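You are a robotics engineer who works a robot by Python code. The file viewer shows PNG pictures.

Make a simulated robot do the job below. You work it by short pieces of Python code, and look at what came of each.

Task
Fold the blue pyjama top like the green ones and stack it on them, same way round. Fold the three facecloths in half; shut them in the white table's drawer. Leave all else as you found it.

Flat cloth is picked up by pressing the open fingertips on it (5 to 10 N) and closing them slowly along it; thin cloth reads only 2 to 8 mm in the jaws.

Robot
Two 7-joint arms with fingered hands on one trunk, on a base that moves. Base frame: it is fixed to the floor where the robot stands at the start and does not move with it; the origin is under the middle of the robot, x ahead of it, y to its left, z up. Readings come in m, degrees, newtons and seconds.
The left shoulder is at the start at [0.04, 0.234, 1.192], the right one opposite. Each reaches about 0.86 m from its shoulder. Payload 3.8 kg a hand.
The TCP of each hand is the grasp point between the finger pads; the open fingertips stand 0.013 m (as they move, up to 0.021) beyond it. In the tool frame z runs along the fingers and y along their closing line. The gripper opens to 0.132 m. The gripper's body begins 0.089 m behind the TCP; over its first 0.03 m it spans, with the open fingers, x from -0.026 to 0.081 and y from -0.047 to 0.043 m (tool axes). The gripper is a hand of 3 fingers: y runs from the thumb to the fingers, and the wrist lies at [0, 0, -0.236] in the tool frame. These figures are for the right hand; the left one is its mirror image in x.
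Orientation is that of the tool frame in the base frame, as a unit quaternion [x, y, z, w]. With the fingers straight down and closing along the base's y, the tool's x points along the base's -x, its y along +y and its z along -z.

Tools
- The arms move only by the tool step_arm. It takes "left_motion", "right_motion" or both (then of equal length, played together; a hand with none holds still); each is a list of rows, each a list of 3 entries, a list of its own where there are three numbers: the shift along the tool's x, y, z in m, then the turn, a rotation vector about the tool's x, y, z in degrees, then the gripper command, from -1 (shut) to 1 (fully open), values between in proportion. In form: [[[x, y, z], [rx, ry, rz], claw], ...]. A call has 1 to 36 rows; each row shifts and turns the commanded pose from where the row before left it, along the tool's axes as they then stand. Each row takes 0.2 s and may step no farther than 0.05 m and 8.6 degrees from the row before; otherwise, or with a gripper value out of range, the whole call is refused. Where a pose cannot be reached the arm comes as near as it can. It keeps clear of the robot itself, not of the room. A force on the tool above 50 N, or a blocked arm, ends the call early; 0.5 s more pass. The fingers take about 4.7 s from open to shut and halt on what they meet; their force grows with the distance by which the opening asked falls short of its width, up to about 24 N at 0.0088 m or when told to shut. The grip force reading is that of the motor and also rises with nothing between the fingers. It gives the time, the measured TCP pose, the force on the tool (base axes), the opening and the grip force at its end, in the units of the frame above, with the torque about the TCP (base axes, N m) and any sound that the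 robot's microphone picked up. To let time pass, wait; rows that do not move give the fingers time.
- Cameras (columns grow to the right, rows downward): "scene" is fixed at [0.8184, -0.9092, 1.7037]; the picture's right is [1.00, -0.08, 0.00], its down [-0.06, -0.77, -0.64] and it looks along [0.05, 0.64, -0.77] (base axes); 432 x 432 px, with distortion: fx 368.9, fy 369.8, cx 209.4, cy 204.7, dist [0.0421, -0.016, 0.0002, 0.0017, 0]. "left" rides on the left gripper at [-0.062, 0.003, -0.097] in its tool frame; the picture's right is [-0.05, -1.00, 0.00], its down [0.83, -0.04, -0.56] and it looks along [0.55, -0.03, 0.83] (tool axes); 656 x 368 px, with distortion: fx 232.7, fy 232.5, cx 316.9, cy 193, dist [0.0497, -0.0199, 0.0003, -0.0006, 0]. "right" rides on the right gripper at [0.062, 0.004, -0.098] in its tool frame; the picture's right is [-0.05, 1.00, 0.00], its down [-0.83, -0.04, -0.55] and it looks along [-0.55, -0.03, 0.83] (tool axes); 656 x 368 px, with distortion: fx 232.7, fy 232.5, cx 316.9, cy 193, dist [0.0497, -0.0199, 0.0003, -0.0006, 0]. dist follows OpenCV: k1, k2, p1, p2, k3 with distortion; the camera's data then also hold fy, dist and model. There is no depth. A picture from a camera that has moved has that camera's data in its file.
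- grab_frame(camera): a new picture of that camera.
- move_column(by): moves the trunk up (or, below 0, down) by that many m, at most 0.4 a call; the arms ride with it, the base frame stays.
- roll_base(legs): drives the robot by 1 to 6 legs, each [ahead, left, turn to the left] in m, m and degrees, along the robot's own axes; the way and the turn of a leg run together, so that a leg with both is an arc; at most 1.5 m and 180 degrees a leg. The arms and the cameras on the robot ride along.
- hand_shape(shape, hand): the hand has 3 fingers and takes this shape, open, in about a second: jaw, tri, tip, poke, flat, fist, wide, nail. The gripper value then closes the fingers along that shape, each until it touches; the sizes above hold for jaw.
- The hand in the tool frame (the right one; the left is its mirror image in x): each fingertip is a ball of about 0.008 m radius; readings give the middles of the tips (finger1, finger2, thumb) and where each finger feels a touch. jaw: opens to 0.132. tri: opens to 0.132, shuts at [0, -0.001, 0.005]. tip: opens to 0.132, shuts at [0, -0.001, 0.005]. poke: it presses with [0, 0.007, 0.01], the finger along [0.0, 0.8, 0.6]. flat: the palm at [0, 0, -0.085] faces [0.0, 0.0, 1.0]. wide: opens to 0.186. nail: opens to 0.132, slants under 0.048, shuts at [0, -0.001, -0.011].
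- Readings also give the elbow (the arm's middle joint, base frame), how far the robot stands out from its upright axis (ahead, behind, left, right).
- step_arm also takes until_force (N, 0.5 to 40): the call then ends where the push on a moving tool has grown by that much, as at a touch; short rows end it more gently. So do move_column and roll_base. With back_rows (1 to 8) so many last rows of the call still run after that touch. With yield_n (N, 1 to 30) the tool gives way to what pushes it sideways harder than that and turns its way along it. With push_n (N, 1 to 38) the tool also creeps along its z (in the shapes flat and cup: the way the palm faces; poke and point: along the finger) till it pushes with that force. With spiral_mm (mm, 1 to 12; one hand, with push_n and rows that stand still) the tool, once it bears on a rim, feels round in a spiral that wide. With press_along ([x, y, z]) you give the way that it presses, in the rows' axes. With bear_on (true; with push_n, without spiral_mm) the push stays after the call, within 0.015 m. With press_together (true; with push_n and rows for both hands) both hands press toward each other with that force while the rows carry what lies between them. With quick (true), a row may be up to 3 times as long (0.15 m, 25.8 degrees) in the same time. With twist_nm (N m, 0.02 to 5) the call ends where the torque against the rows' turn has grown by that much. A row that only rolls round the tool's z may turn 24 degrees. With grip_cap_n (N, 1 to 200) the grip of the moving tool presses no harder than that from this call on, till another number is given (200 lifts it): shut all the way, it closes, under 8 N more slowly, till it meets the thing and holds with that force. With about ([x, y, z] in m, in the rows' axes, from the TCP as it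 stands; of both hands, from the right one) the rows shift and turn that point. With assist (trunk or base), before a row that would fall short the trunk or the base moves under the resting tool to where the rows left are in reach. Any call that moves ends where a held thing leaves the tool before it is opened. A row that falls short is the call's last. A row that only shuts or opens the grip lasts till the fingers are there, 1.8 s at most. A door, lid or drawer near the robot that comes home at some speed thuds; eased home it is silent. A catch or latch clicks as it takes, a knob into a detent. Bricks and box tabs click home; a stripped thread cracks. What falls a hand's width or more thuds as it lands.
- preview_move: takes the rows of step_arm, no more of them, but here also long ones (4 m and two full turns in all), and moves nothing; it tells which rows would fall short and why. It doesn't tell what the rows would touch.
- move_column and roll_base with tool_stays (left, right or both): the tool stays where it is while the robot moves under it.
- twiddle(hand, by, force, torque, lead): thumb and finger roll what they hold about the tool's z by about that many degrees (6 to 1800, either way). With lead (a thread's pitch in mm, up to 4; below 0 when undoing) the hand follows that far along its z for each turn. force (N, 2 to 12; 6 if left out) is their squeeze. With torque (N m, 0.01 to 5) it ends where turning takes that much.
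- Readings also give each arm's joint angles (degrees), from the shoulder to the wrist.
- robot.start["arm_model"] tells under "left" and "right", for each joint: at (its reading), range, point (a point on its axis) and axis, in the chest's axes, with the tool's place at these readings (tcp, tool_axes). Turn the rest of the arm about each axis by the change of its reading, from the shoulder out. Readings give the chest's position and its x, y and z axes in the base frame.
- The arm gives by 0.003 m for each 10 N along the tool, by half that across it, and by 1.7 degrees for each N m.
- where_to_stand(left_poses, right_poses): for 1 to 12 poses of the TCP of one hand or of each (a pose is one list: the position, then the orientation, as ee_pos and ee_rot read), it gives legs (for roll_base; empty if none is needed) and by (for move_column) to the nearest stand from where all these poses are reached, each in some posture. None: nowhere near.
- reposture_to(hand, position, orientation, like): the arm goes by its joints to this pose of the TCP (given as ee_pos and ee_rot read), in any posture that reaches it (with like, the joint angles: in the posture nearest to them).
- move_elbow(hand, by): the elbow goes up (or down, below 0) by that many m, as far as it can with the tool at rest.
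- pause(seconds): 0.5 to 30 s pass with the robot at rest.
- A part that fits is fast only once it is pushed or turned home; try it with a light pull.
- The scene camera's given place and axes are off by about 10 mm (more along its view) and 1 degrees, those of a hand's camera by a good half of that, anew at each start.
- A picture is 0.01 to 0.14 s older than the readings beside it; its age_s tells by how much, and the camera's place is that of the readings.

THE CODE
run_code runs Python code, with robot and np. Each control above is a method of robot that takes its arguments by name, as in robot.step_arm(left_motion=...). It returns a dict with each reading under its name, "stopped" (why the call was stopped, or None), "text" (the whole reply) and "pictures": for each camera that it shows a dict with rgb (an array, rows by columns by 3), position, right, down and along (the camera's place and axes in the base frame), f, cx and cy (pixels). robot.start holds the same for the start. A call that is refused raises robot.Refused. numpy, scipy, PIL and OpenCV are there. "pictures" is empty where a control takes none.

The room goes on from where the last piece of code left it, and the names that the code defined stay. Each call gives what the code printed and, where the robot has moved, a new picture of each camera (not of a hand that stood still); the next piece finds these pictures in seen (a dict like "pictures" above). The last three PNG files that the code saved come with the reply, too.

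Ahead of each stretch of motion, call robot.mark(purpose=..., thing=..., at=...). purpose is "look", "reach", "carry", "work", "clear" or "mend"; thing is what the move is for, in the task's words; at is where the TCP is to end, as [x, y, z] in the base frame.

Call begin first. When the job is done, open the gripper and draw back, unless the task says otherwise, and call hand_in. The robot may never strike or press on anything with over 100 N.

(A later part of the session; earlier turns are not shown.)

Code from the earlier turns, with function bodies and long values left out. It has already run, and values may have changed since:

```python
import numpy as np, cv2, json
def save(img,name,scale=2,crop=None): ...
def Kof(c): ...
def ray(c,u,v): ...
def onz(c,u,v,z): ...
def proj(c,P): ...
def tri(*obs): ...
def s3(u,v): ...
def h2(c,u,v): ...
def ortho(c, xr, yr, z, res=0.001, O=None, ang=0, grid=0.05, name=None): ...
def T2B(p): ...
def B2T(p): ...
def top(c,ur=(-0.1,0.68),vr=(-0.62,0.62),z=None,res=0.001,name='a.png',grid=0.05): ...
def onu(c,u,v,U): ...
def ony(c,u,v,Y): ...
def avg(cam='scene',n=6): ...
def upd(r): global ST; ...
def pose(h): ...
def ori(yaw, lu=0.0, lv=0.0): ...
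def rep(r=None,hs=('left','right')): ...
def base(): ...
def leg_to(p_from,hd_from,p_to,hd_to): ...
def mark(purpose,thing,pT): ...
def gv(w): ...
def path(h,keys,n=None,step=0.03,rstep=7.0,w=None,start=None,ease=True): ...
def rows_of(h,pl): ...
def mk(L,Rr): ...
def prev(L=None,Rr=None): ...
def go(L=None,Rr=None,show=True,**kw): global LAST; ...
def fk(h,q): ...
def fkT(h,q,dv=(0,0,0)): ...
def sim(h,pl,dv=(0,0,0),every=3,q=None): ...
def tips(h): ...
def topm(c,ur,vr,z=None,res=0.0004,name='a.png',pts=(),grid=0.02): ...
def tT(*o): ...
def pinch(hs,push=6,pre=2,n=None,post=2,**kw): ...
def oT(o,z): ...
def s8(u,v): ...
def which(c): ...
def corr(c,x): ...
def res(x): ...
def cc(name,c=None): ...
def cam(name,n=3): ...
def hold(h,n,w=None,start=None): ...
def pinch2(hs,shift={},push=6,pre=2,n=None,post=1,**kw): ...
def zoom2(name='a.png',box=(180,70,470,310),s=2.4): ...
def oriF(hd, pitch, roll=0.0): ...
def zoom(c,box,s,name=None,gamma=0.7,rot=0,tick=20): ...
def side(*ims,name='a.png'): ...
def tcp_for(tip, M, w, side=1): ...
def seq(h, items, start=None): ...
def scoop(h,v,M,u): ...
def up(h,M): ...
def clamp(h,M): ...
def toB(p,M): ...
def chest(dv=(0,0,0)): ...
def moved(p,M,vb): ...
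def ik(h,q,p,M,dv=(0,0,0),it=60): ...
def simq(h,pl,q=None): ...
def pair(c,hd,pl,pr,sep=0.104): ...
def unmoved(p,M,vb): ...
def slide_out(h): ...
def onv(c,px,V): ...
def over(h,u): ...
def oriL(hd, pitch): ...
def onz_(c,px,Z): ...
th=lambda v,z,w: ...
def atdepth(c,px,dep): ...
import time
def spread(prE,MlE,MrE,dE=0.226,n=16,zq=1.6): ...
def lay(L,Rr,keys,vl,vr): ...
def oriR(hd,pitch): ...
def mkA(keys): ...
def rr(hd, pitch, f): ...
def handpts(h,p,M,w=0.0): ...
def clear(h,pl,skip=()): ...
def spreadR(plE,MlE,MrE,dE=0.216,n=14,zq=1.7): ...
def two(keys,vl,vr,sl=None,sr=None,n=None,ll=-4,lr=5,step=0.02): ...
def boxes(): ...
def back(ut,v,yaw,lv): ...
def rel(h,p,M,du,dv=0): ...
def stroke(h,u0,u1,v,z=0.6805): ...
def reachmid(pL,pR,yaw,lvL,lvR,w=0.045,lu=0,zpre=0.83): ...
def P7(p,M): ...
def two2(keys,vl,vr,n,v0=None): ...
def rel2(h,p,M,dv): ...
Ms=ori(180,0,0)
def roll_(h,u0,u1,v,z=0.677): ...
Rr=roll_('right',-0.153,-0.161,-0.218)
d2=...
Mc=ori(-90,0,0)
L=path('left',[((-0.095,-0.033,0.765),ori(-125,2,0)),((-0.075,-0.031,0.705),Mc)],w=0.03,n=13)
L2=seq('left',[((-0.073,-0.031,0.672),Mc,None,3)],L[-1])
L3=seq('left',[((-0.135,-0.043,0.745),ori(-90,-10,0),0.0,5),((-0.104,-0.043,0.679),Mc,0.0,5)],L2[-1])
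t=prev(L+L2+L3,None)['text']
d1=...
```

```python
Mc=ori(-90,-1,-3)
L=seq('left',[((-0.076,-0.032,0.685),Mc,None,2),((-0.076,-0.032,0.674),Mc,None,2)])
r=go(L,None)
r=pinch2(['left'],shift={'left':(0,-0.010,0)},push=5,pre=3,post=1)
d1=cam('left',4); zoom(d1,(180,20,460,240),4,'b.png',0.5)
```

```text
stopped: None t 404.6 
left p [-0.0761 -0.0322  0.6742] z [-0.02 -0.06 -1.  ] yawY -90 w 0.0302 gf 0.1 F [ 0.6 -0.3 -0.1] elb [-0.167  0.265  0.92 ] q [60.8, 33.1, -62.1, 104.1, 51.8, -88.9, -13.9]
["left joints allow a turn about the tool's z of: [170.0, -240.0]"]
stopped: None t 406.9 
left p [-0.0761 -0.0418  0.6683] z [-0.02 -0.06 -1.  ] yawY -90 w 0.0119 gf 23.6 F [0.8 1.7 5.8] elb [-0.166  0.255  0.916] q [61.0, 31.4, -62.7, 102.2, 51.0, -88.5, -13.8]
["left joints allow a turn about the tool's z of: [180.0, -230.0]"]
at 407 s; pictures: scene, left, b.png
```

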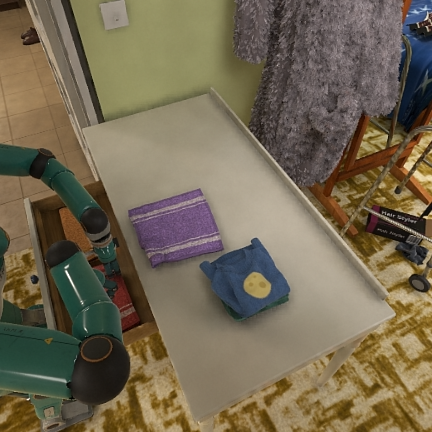

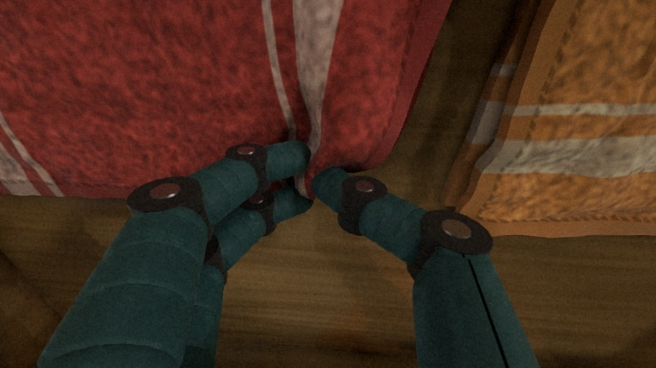

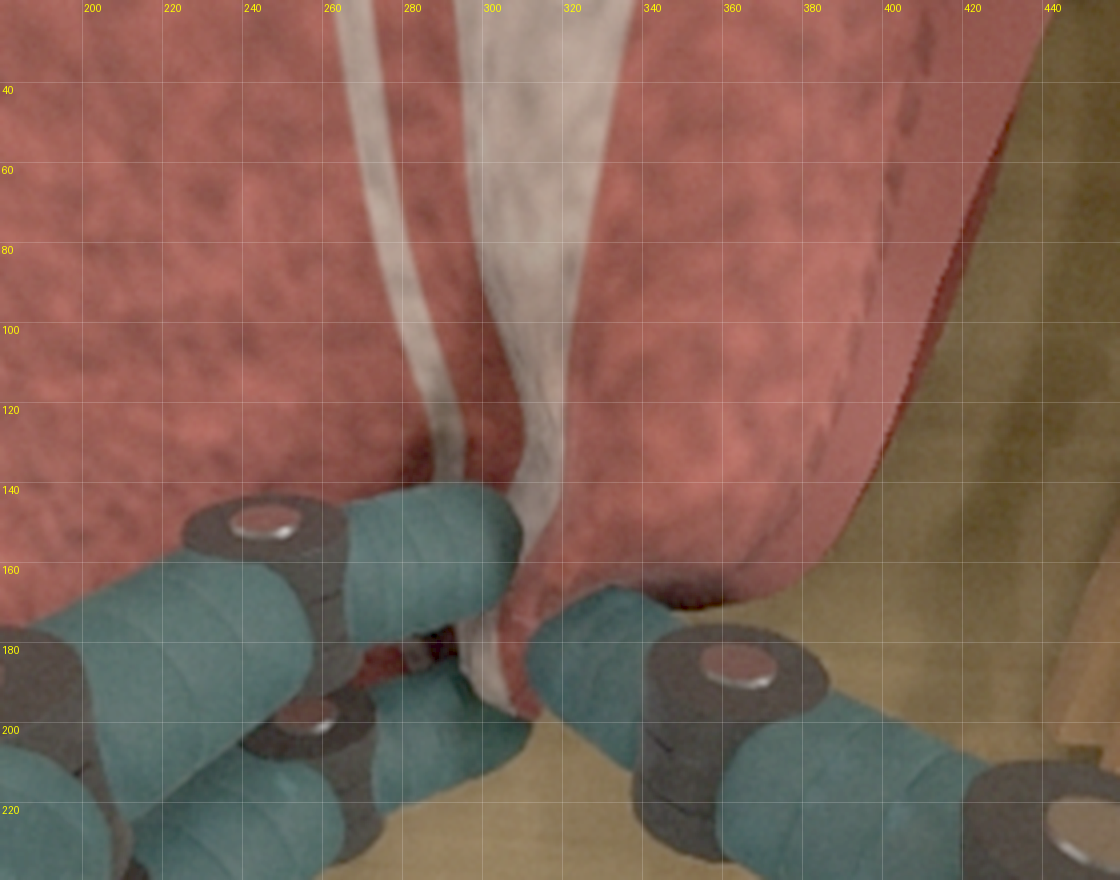

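```python
L=path('left',[((-0.081,-0.042,0.695),Mc),((-0.105,-0.044,0.73),ori(-90,4,-2)),((-0.15,-0.046,0.752),ori(-90,6,-2))],n=8)
t=prev(L,None)['text']; print(t[:100]); print(clear('left',L))
r=go(L,None)
time.sleep(0.4)
d1=cam('left',4); d2=cam('right',4)
zoom(d2,(220,60,440,300),4,'b.png',0.5); zoom(d1,(130,0,500,250),3,'a.png',0.5)
```

```text
preview: every row is in reach
left fingertips at the last pose, as now bent (base frame): [[0.47, -0.325, 0.747], [0.492, -0.315, 0.749], [0.475, -0.305, 0.751]]
every row is in reach
left fingertips at the last pose, as now bent (base frame): [[0.47, -0.325, 0.
{'front': (0.085, 7, 1), 'top': (0.018, 0, 9), 'lside': (0.289, 0, 8), 'rside': (0.179, 0, 7), 'floor': (0.011, 0, 2)}
stopped: None t 409.0 
left p [-0.1498 -0.0462  0.7515] z [ 0.1  -0.03 -0.99] yawY -90 w 0.0087 gf 24.2 F [ 0.6  0.1 -0.4] elb [-0.145  0.256  0.94 ] q [66.6, 33.3, -68.4, 127.2, 49.6, -101.2, 8.9]
["left joints allow a turn about the tool's z of: [290.0, -180.0]"]
at 409 s; pictures: scene, left, b.png, a.png
```

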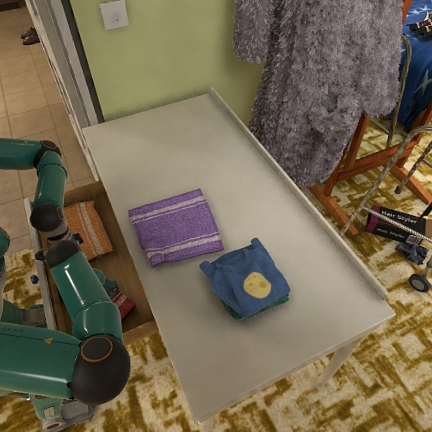

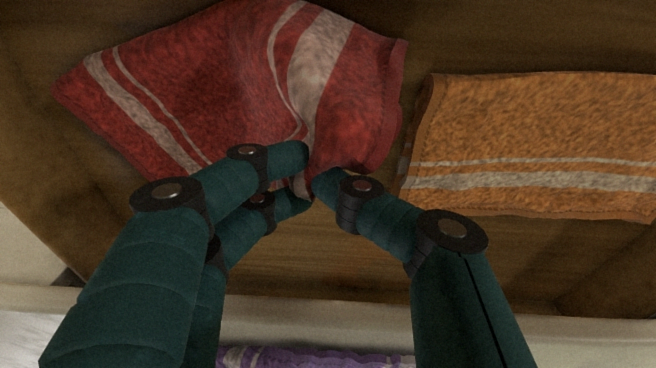

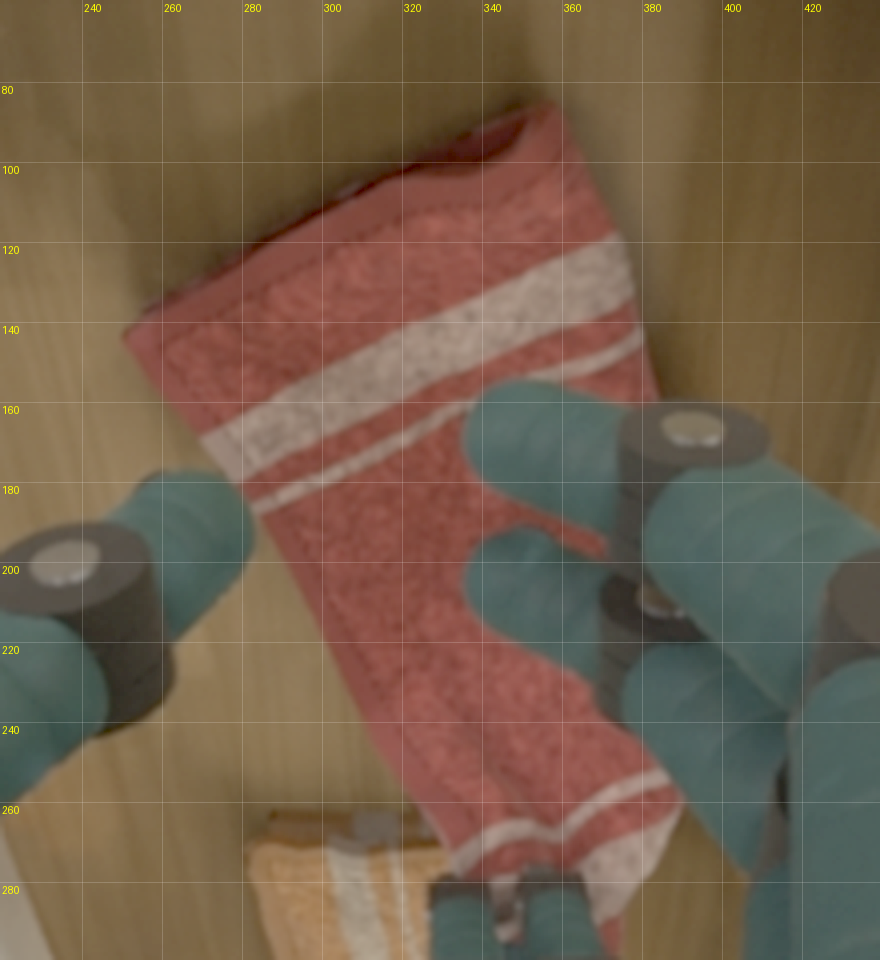

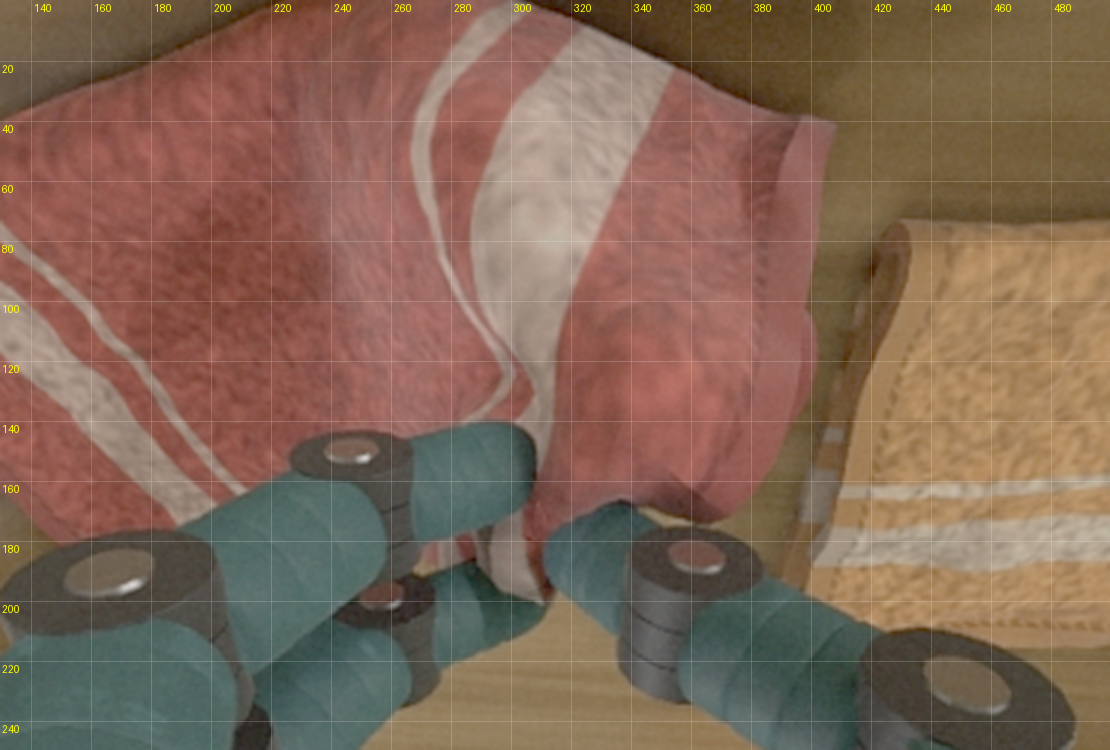

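```python
d1=cam('left',8); d2=cam('right',8); cs=cam('scene',8)
zoom(cs,(50,220,160,340),8,'a.png',0.55,tick=10)
zoom(d1,(320,20,460,220),5.5,'b.png',0.45,tick=10)
zoom(d2,(290,220,420,340),7,'c.png',0.5,tick=10)
print(oT((d2,251,143),0.661),oT((d2,357,84),0.661),oT((d1,50,90),0.661))
for z in (0.66,0.68,0.70): print(oT((d1,408,41),z),oT((d1,300,0),z),oT((d1,401,110),z))
```

```text
[-0.0435 -0.1864  0.661 ] [-0.1574 -0.2431  0.661 ] [-0.1551 -0.2478  0.661 ]
[-0.1981  0.0052  0.66  ] [-0.2151 -0.0632  0.66  ] [-0.155   0.0128  0.66  ]
[-0.2002 -0.0007  0.68  ] [-0.2154 -0.0614  0.68  ] [-0.162   0.0061  0.68  ]
[-0.2024 -0.0065  0.7   ] [-0.2157 -0.0596  0.7   ] [-0.169  -0.0006  0.7   ]
at 409 s; pictures: a.png, b.png, c.png
```

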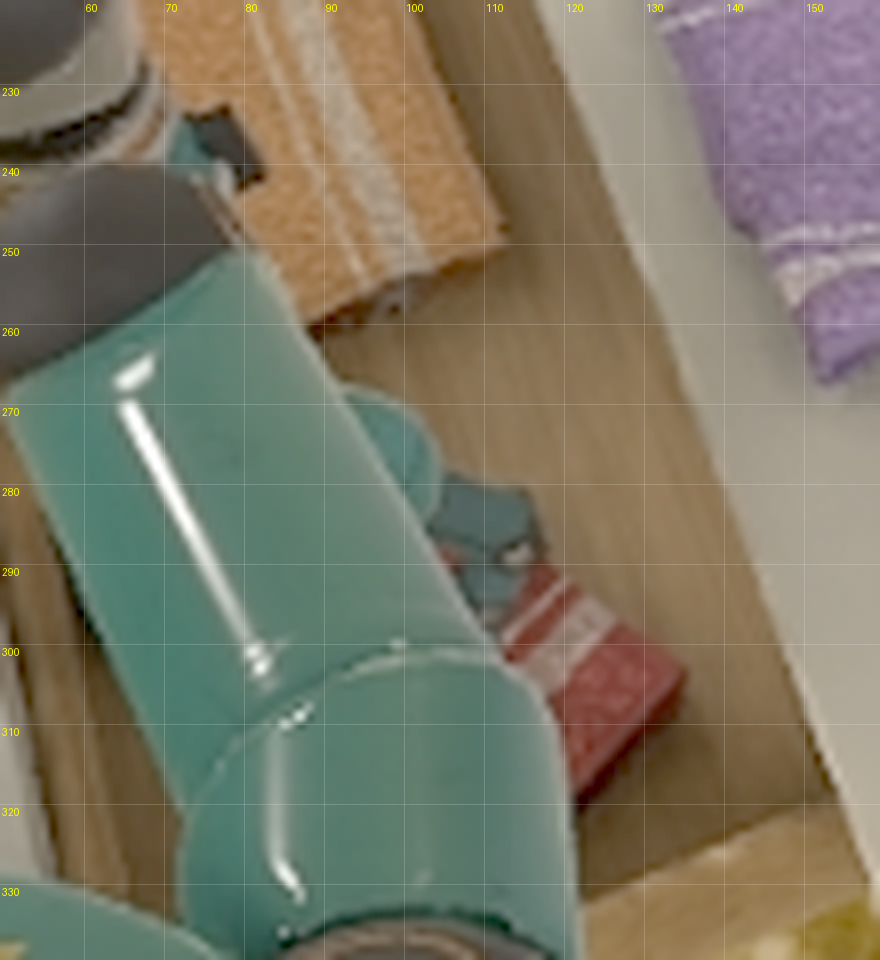

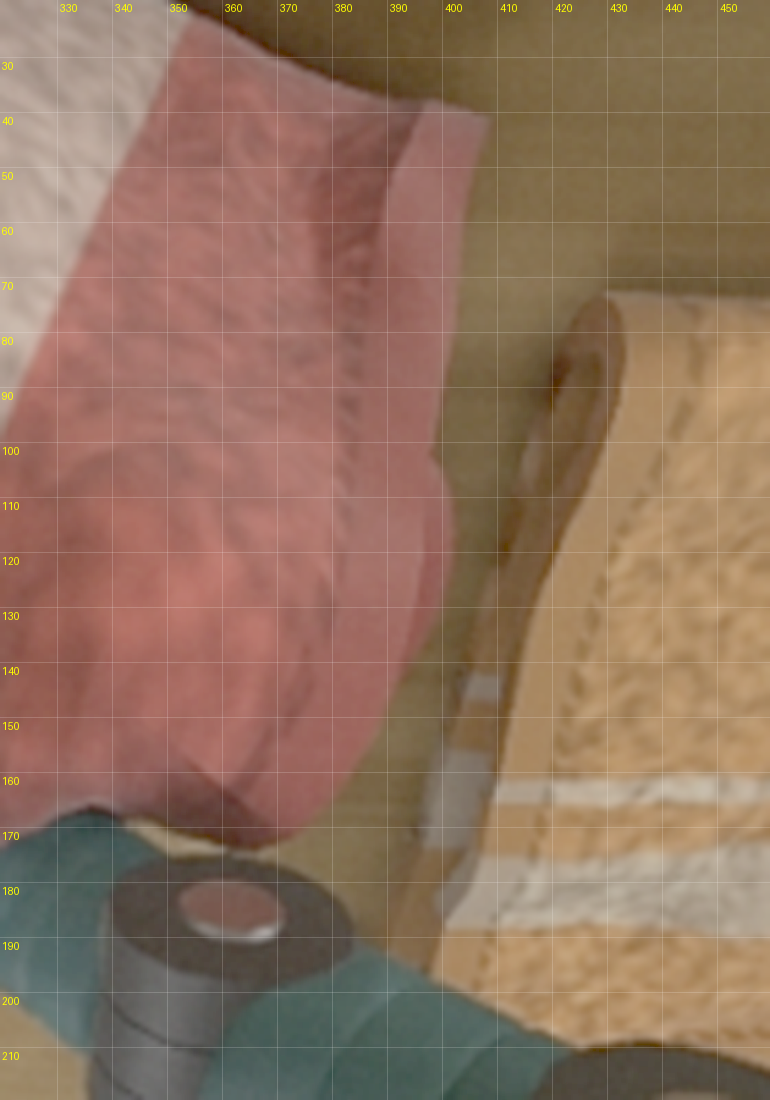

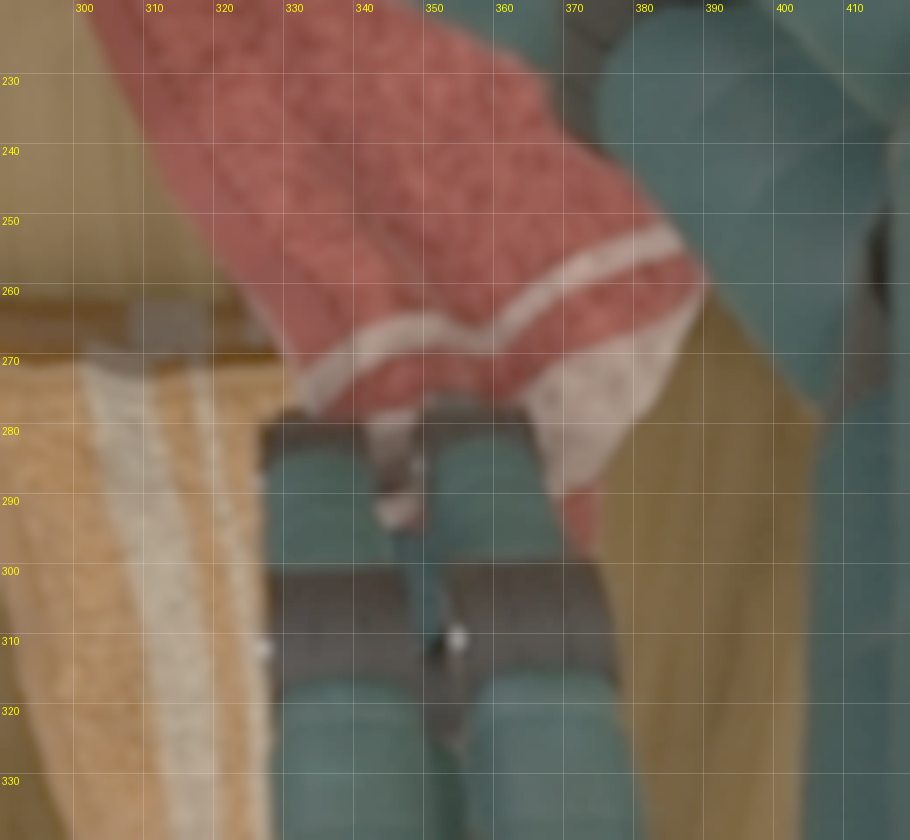

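```python
L=path('left',[((-0.128,-0.044,0.725),ori(-90,2,-2)),((-0.108,-0.041,0.692),ori(-90,0,-2))],n=6)
r=go(L,None)
time.sleep(0.4)
d1=cam('left',6); d2=cam('right',6)
side(zoom(d1,(250,0,480,230),3.6,None,0.45),zoom(d2,(220,70,440,300),3.6,None,0.5))
top(d2,(-0.26,0.0),(-0.31,0.05),z=0.661,res=0.0006,name='b.png')
```

```text
stopped: None t 411.1 
left p [-0.1087 -0.0409  0.6914] z [ 0.   -0.03 -1.  ] yawY -90 w 0.0087 gf 24.1 F [ 0.7  0.1 -0.3] elb [-0.154  0.262  0.934] q [64.6, 33.9, -68.2, 111.4, 52.4, -90.5, -4.1]
["left joints allow a turn about the tool's z of: [210.0, -210.0]"]
at 411 s; pictures: scene, left, a.png, b.png
```

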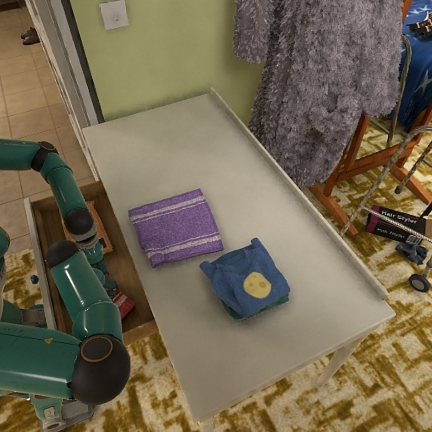

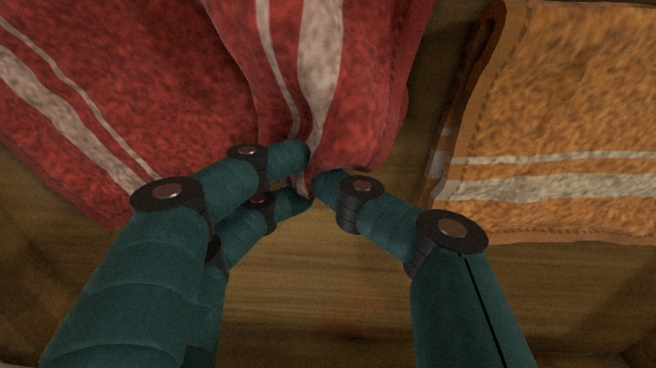

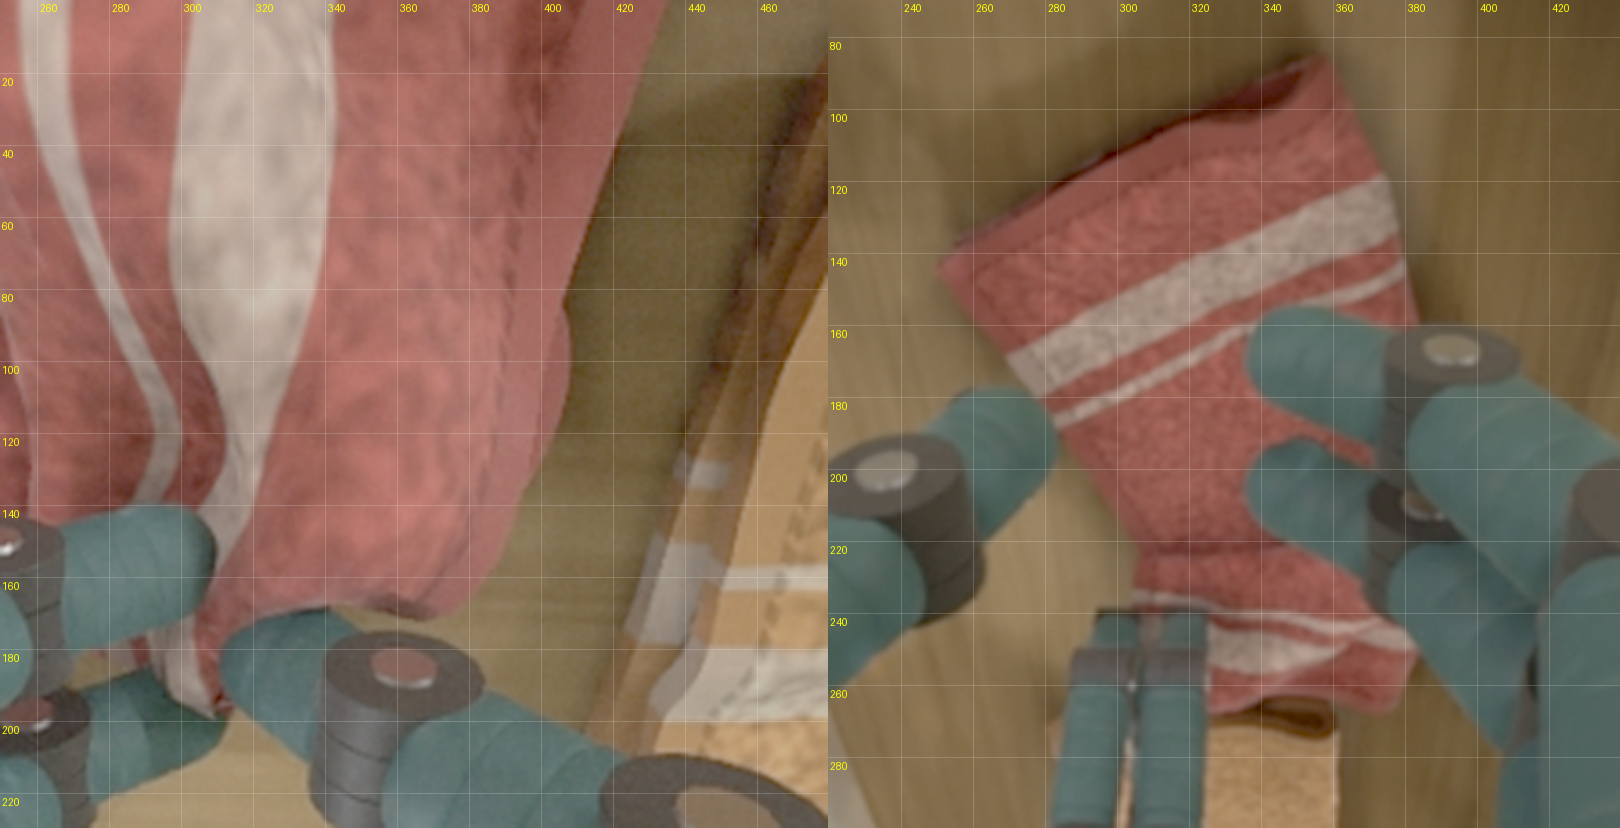

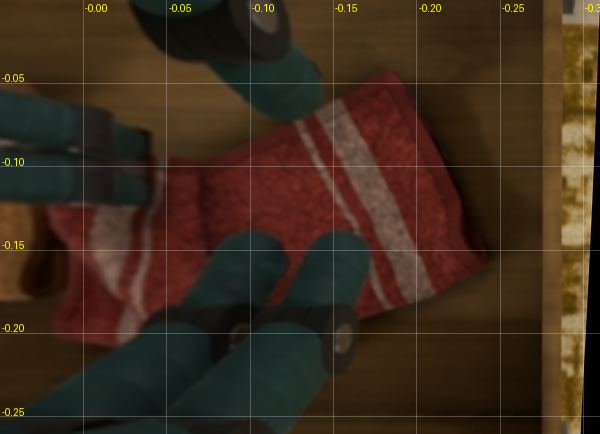

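```python
Mr_=ori(206,0,0)
Rr=path('right',[((-0.116,-0.203,0.745),ori(198,2,0)),((-0.111,-0.194,0.685),Mr_)],w=0.055,n=9)
L=path('left',[((-0.084,-0.040,0.682),ori(-90,-1,-2))],n=9)
R2=seq('right',[((-0.111,-0.194,0.668),None,None,3)],Rr[-1])
R3=seq('right',[((-0.122,-0.222,0.674),ori(181,0,0),None,8)],R2[-1])
t=prev(L+[L[-1]]*11,Rr+R2+R3)['text']; print(t[:200]); print(clear('right',Rr+R2+R3))
if 'every row' in t:
    mark('mend','red facecloth',(-0.122,-0.222,0.674))
    r=go(L,Rr)
    r=go(None,seq('right',[((-0.111,-0.194,0.666),None,None,3)]),until_force=2)
    d2=cam('right',4); zoom(d2,(130,20,520,280),3,'a.png',0.5)
```

```text
preview: every row is in reach
left fingertips at the last pose, as now bent (base frame): [[0.529, -0.296, 0.678], [0.551, -0.285, 0.678], [0.535, -0.276, 0.681]]
right fingertips at the last pose, as now bent (base frame): [[0.55, -0.485, 0.669], [0.541, -0.463, 0.668], [0.587, -0.457, 0.67]]
every row is in reach
left fingertips at the last pose, as now bent (base frame): [[0.529, -0.296, 0.678], [0.551, -0.285, 0.678], [0.535, -0.276, 0.681]]
right fingertips at the last pose, as now ben
{'front': (0.059, 19, 7), 'top': (0.03, 8, 8), 'lside': (0.46, 11, 9), 'rside': (0.028, 18, 6), 'floor': (0.003, 11, 0)}
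stopped: None t 413.4 
left p [-0.0843 -0.0395  0.6818] z [-0.02 -0.04 -1.  ] yawY -90 w 0.0087 gf 24.4 F [ 0.5 -0.3 -0.2] elb [-0.15   0.26   0.937] q [65.3, 33.6, -67.1, 105.2, 54.8, -87.6, -9.3]
right p [-0.111  -0.1937  0.685 ] z [-0. -0. -1.] yawY -154 w 0.0542 gf 0.2 F [-0.4  0.3  0.8] elb [-0.112 -0.459  1.059] q [87.2, 48.8, -98.9, 117.5, -117.5, 65.2, 69.0]
["left joints allow a turn about the tool's z of: [180.0, -220.0]", "right joints allow a turn about the tool's z of: [150.0, -270.0]"]
stopped: stopped in row 3 (right hand): the force on the tool changed by as much as was asked; the commanded pose now lies on the row's line, as far along as the tool got t 414.8 
right p [-0.1113 -0.194   0.6715] z [-0. -0. -1.] yawY -154 w 0.0545 gf 0.1 F [ 0.3 -0.   2.7] elb [-0.114 -0.456  1.049] q [85.7, 47.9, -99.2, 115.8, -118.9, 64.5, 68.6]
["right joints allow a turn about the tool's z of: [160.0, -270.0]", "stopped in row 3 (right hand): the force on the tool changed by as much as was asked; the commanded pose now lies on the row's line, as far along as the tool got"]
at 415 s; pictures: scene, right, left, a.png
```

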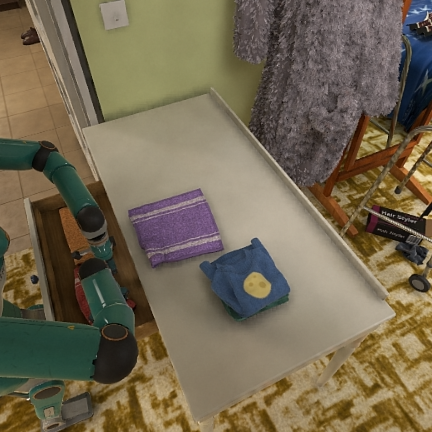

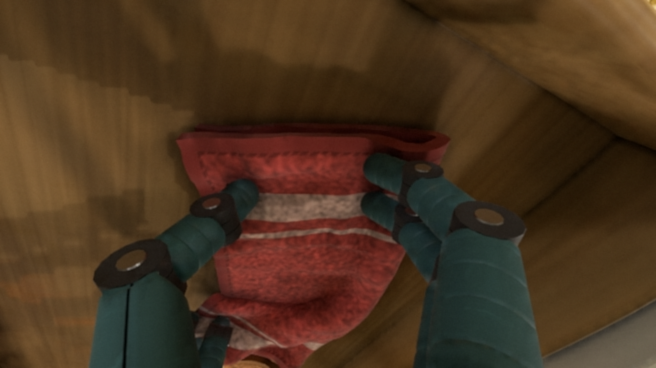

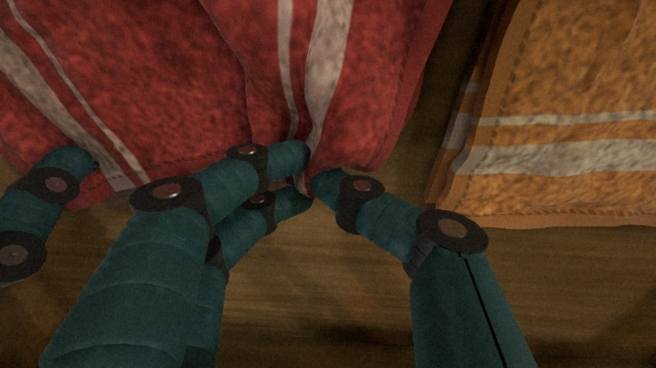

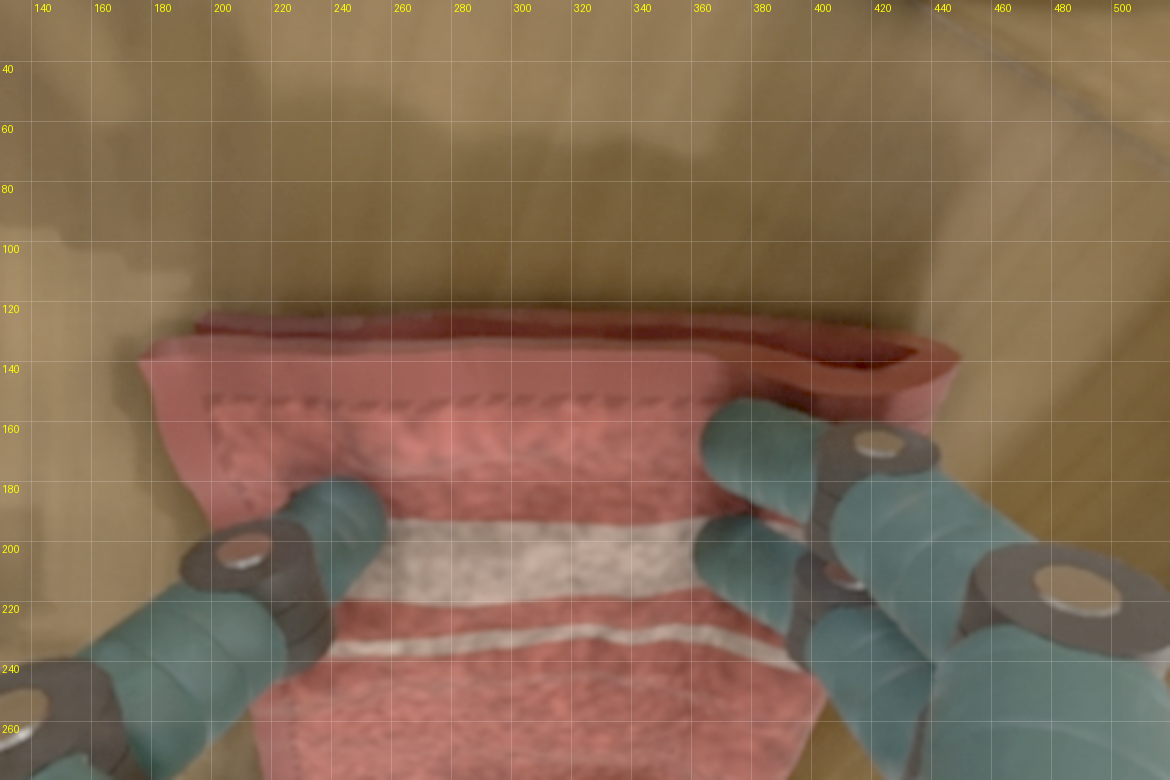

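```python
p,M=pose('right')
R3=seq('right',[((-0.125,-0.218,p[2]),ori(180,0,0),None,8)])
r=go(None,R3,push_n=3)
d1=cam('left',4); d2=cam('right',4)
side(zoom(d2,(130,60,520,368),2.2,None,0.5),zoom(d1,(0,0,500,260),2,None,0.5))
```

```text
stopped: None t 416.9 
right p [-0.1246 -0.2178  0.6713] z [ 0.    0.01 -1.  ] yawY 180 w 0.0557 gf 0.1 F [-0.   0.8  2.4] elb [-0.138 -0.49   1.035] q [79.2, 53.0, -94.3, 120.0, -122.9, 67.4, 92.6]
["right joints allow a turn about the tool's z of: [130.0, -300.0]"]
at 417 s; pictures: scene, right, a.png
```

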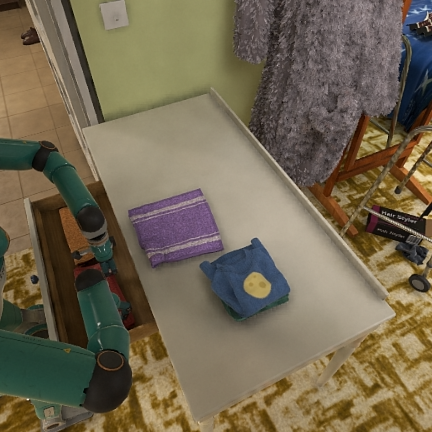

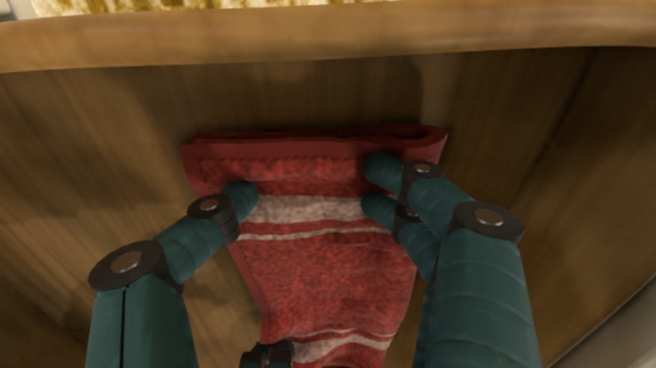

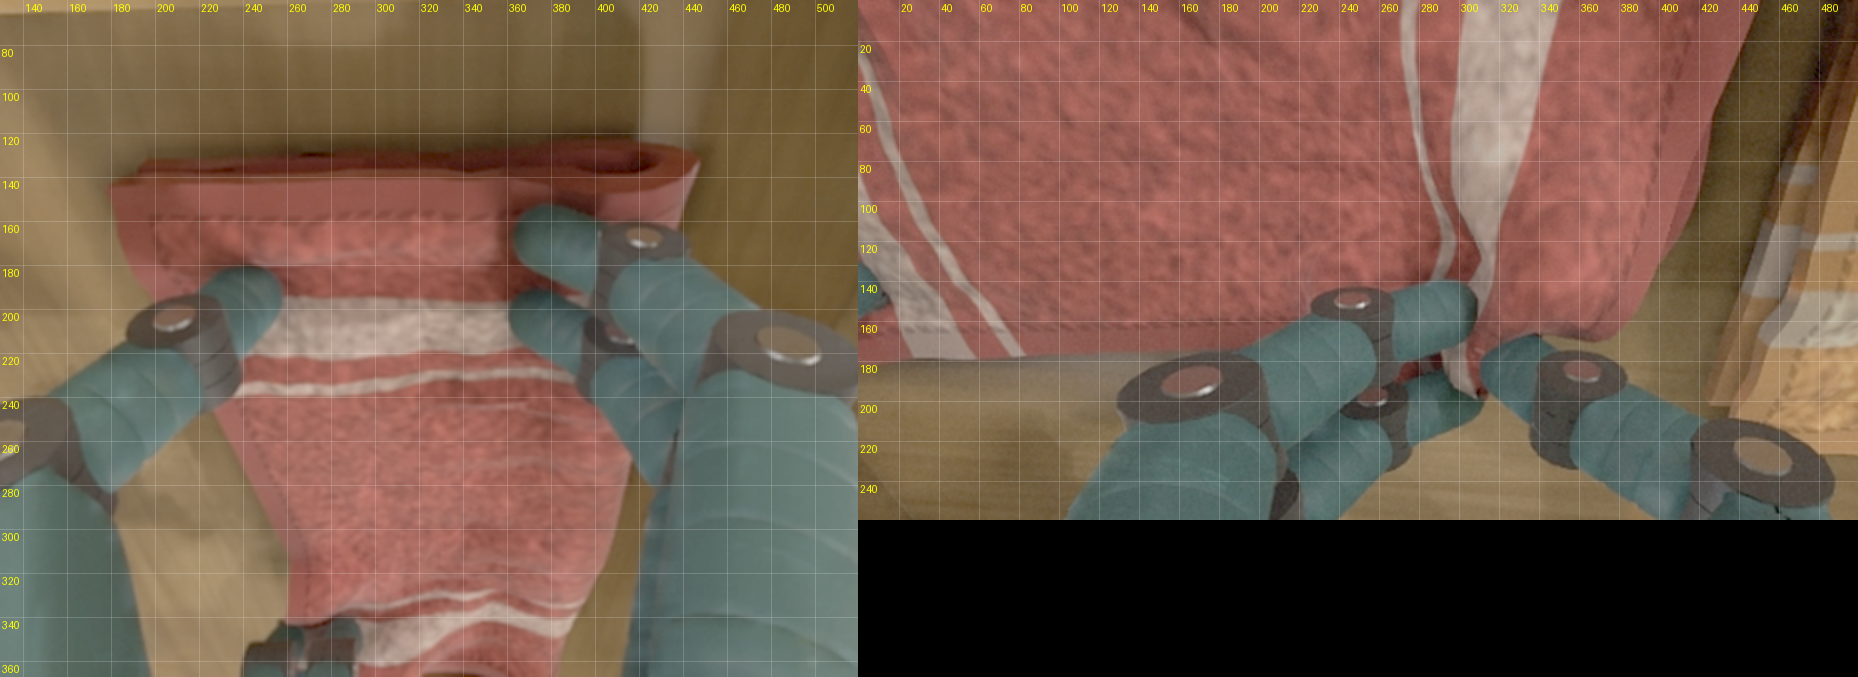

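```python
pl,Ml=pose('left'); pr,Mr=pose('right')
mark('clear','red facecloth',(-0.10,-0.127,0.80))
q=np.array([-0.083,-0.039,0.6705])
L=seq('left',[(q+[0,0,0.002],Ml,0.0,2),(q,Ml,0.0,1),(q+[0,0.010,0],Ml,0.03,6),(q+[0,0.011,0.02],Ml,0.032,2),(q+[-0.008,0.012,0.06],ori(-105,2,0),0.032,2)])
L+=path('left',[((-0.10,-0.015,0.775),ori(-140,4,0)),((-0.095,0.0,0.81),ori(-178,5,0))],start=L[-1],n=11)
Rr=hold('right',9)
Rr+=seq('right',[(pr+[0,0,0.02],Mr,None,2),(pr+[0,0,0.06],Mr,None,2)],start=Rr[-1])
Rr+=path('right',[((-0.11,-0.21,0.78),ori(180,3,0)),((-0.095,-0.2,0.81),ori(178,5,0))],start=Rr[-1],n=11,w=0.04)
t=prev(L,Rr)['text']; print(t[:100],len(L),len(Rr)); print(clear('left',L),clear('right',Rr))
if 'every row' in t:
    r=go(L,Rr)
    time.sleep(0.5)
    d1=cam('left',8); d2=cam('right',8)
    side(top(d1,(-0.26,0.0),(-0.31,0.05),z=0.661,res=0.0006),top(d2,(-0.26,0.0),(-0.31,0.05),z=0.661,res=0.0006),name='b.png')
    side(zoom(d1,(170,60,370,160),4.5,None,0.45,tick=10),zoom(d2,(260,30,460,130),4.5,None,0.45,tick=10),name='a.png')
```

```text
preview: every row is in reach
left fingertips at the last pose, as now bent (base frame): [[0.499, -0.241, 0.806], [0.51, -0.263, 0.806], [0.518, -0.246, 0.81]]
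right fingertips at the last pose, as now bent (base frame): [[0.554, -0.458, 0.801], [0.546, -0.435, 0.801], [0.618, -0.424, 0.81]]
every row is in reach
left fingertips at the last pose, as now bent (base frame): [[0.499, -0.241, 0 24 24
{'front': (0.096, 8, 12), 'top': (0.022, 2, 9), 'lside': (0.269, 10, 8), 'rside': (0.18, 0, 6), 'floor': (0.005, 8, 2)} {'front': (0.057, 9, 6), 'top': (0.038, 11, 8), 'lside': (0.484, 0, 9), 'rside': (0.033, 8, 6), 'floor': (0.006, 0, 0)}
stopped: None t 422.3 
left p [-0.0953  0.0002  0.8101] z [ 0.09  0.   -1.  ] yawY -178 w 0.0319 gf 0.1 F [ 0.3 -0.2 -0.3] elb [-0.107  0.299  1.056] q [84.4, 47.8, -72.8, 127.3, 68.3, -90.2, -80.7]
right p [-0.095  -0.2     0.8098] z [ 0.09 -0.01 -1.  ] yawY 178 w 0.0406 gf 0.1 F [-0.3  0.1  0.3] elb [-0.12  -0.489  1.118] q [93.8, 58.0, -85.5, 131.0, -108.7, 77.8, 98.0]
["left joints allow a turn about the tool's z of: [100.0, -260.0]", "right joints allow a turn about the tool's z of: [80.0, -280.0]"]
at 422 s; pictures: scene, right, left, b.png, a.png
```

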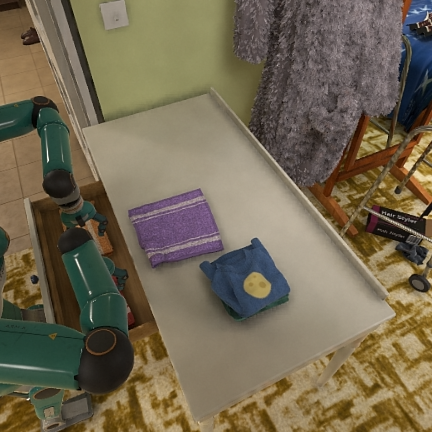

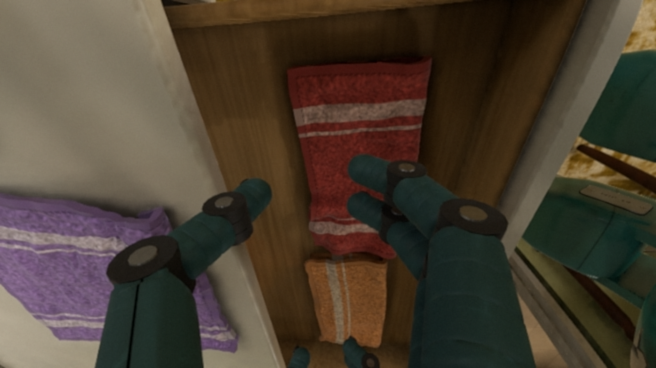

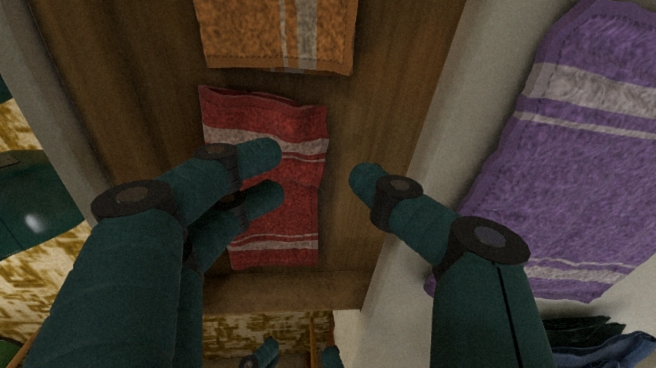

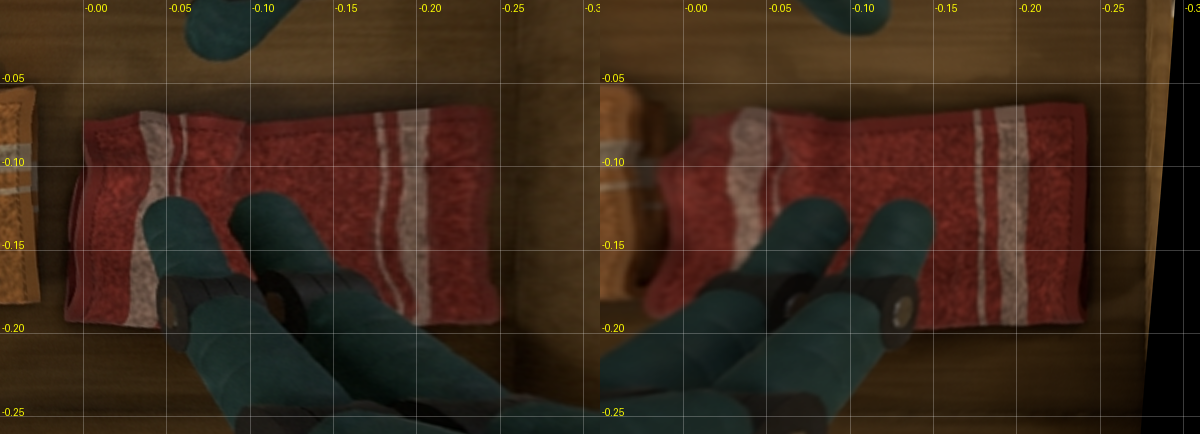

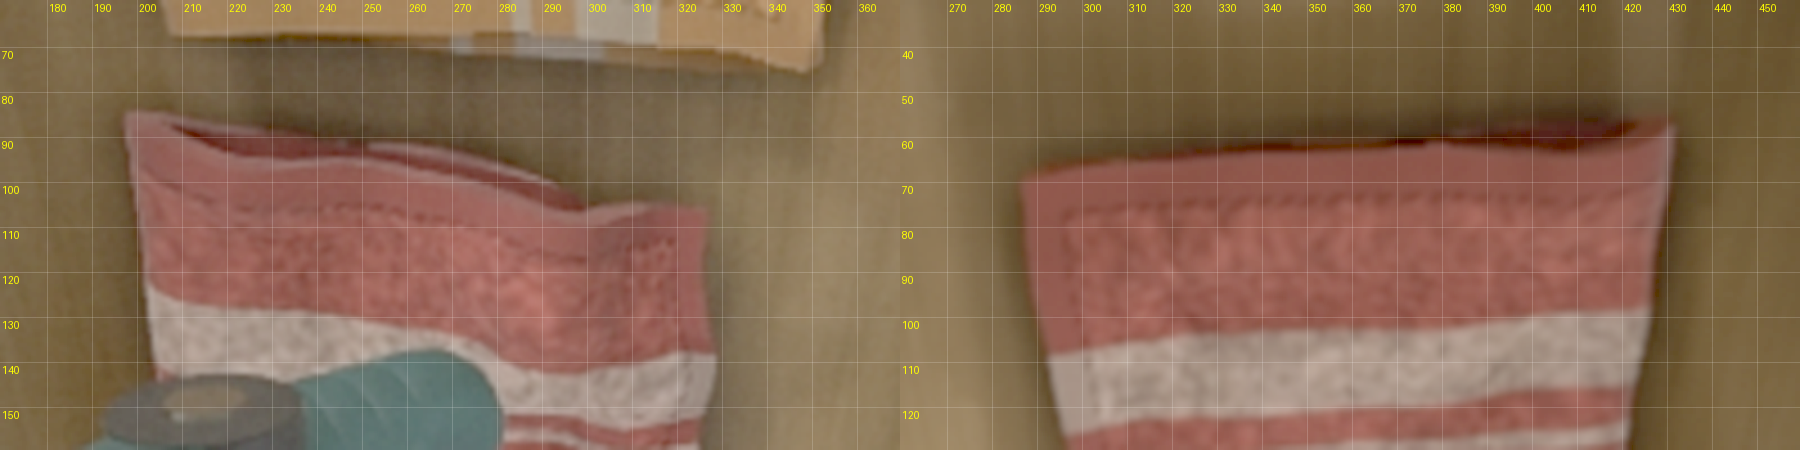

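```python
L=seq('left',[((-0.10,-0.018,0.765),ori(180,3,0),0.018,3),((-0.103,-0.028,0.705),ori(180,0,0),0.006,3),((-0.103,-0.028,0.684),None,0.004,2),((-0.103,-0.028,0.672),None,0.004,3),((-0.103,-0.028,0.672),None,0.004,2),((-0.103,-0.028,0.70),None,0.004,2),((-0.10,-0.02,0.755),ori(180,3,0),0.012,2),((-0.085,0.0,0.81),ori(179,5,0),0.026,3)])
t=prev(L,None)['text']; print(t[:100]); print(clear('left',L))
if 'every row' in t:
    mark('mend','red facecloth',(-0.103,-0.028,0.672))
    r=go(L,None)
    time.sleep(0.5)
    d1=cam('left',8); d2=cam('right',8)
    side(top(d1,(-0.26,0.0),(-0.31,0.05),z=0.661,res=0.0006),top(d2,(-0.26,0.0),(-0.31,0.05),z=0.661,res=0.0006),name='b.png')
    side(zoom(d1,(170,60,350,160),5,None,0.45,tick=10),zoom(d2,(290,200,410,300),5,None,0.45,tick=10),name='a.png')
```

```text
preview: every row is in reach
left fingertips at the last pose, as now bent (base frame): [[0.496, -0.242, 0.803], [0.505, -0.264, 0.803], [0.546, -0.237, 0.809]]
every row is in reach
left fingertips at the last pose, as now bent (base frame): [[0.496, -0.242, 0
{'front': (0.091, 12, 6), 'top': (0.028, 5, 8), 'lside': (0.258, 12, 12), 'rside': (0.21, 12, 9), 'floor': (0.007, 10, 0)}
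stopped: None t 426.9 
left p [-0.0846 -0.0002  0.8106] z [ 0.09  0.   -1.  ] yawY 179 w 0.0261 gf 0.0 F [ 0.5 -0.3 -0.4] elb [-0.106  0.298  1.059] q [85.0, 47.9, -72.7, 125.2, 69.1, -89.6, -85.6]
["left joints allow a turn about the tool's z of: [90.0, -270.0]"]
at 427 s; pictures: scene, left, b.png, a.png
```

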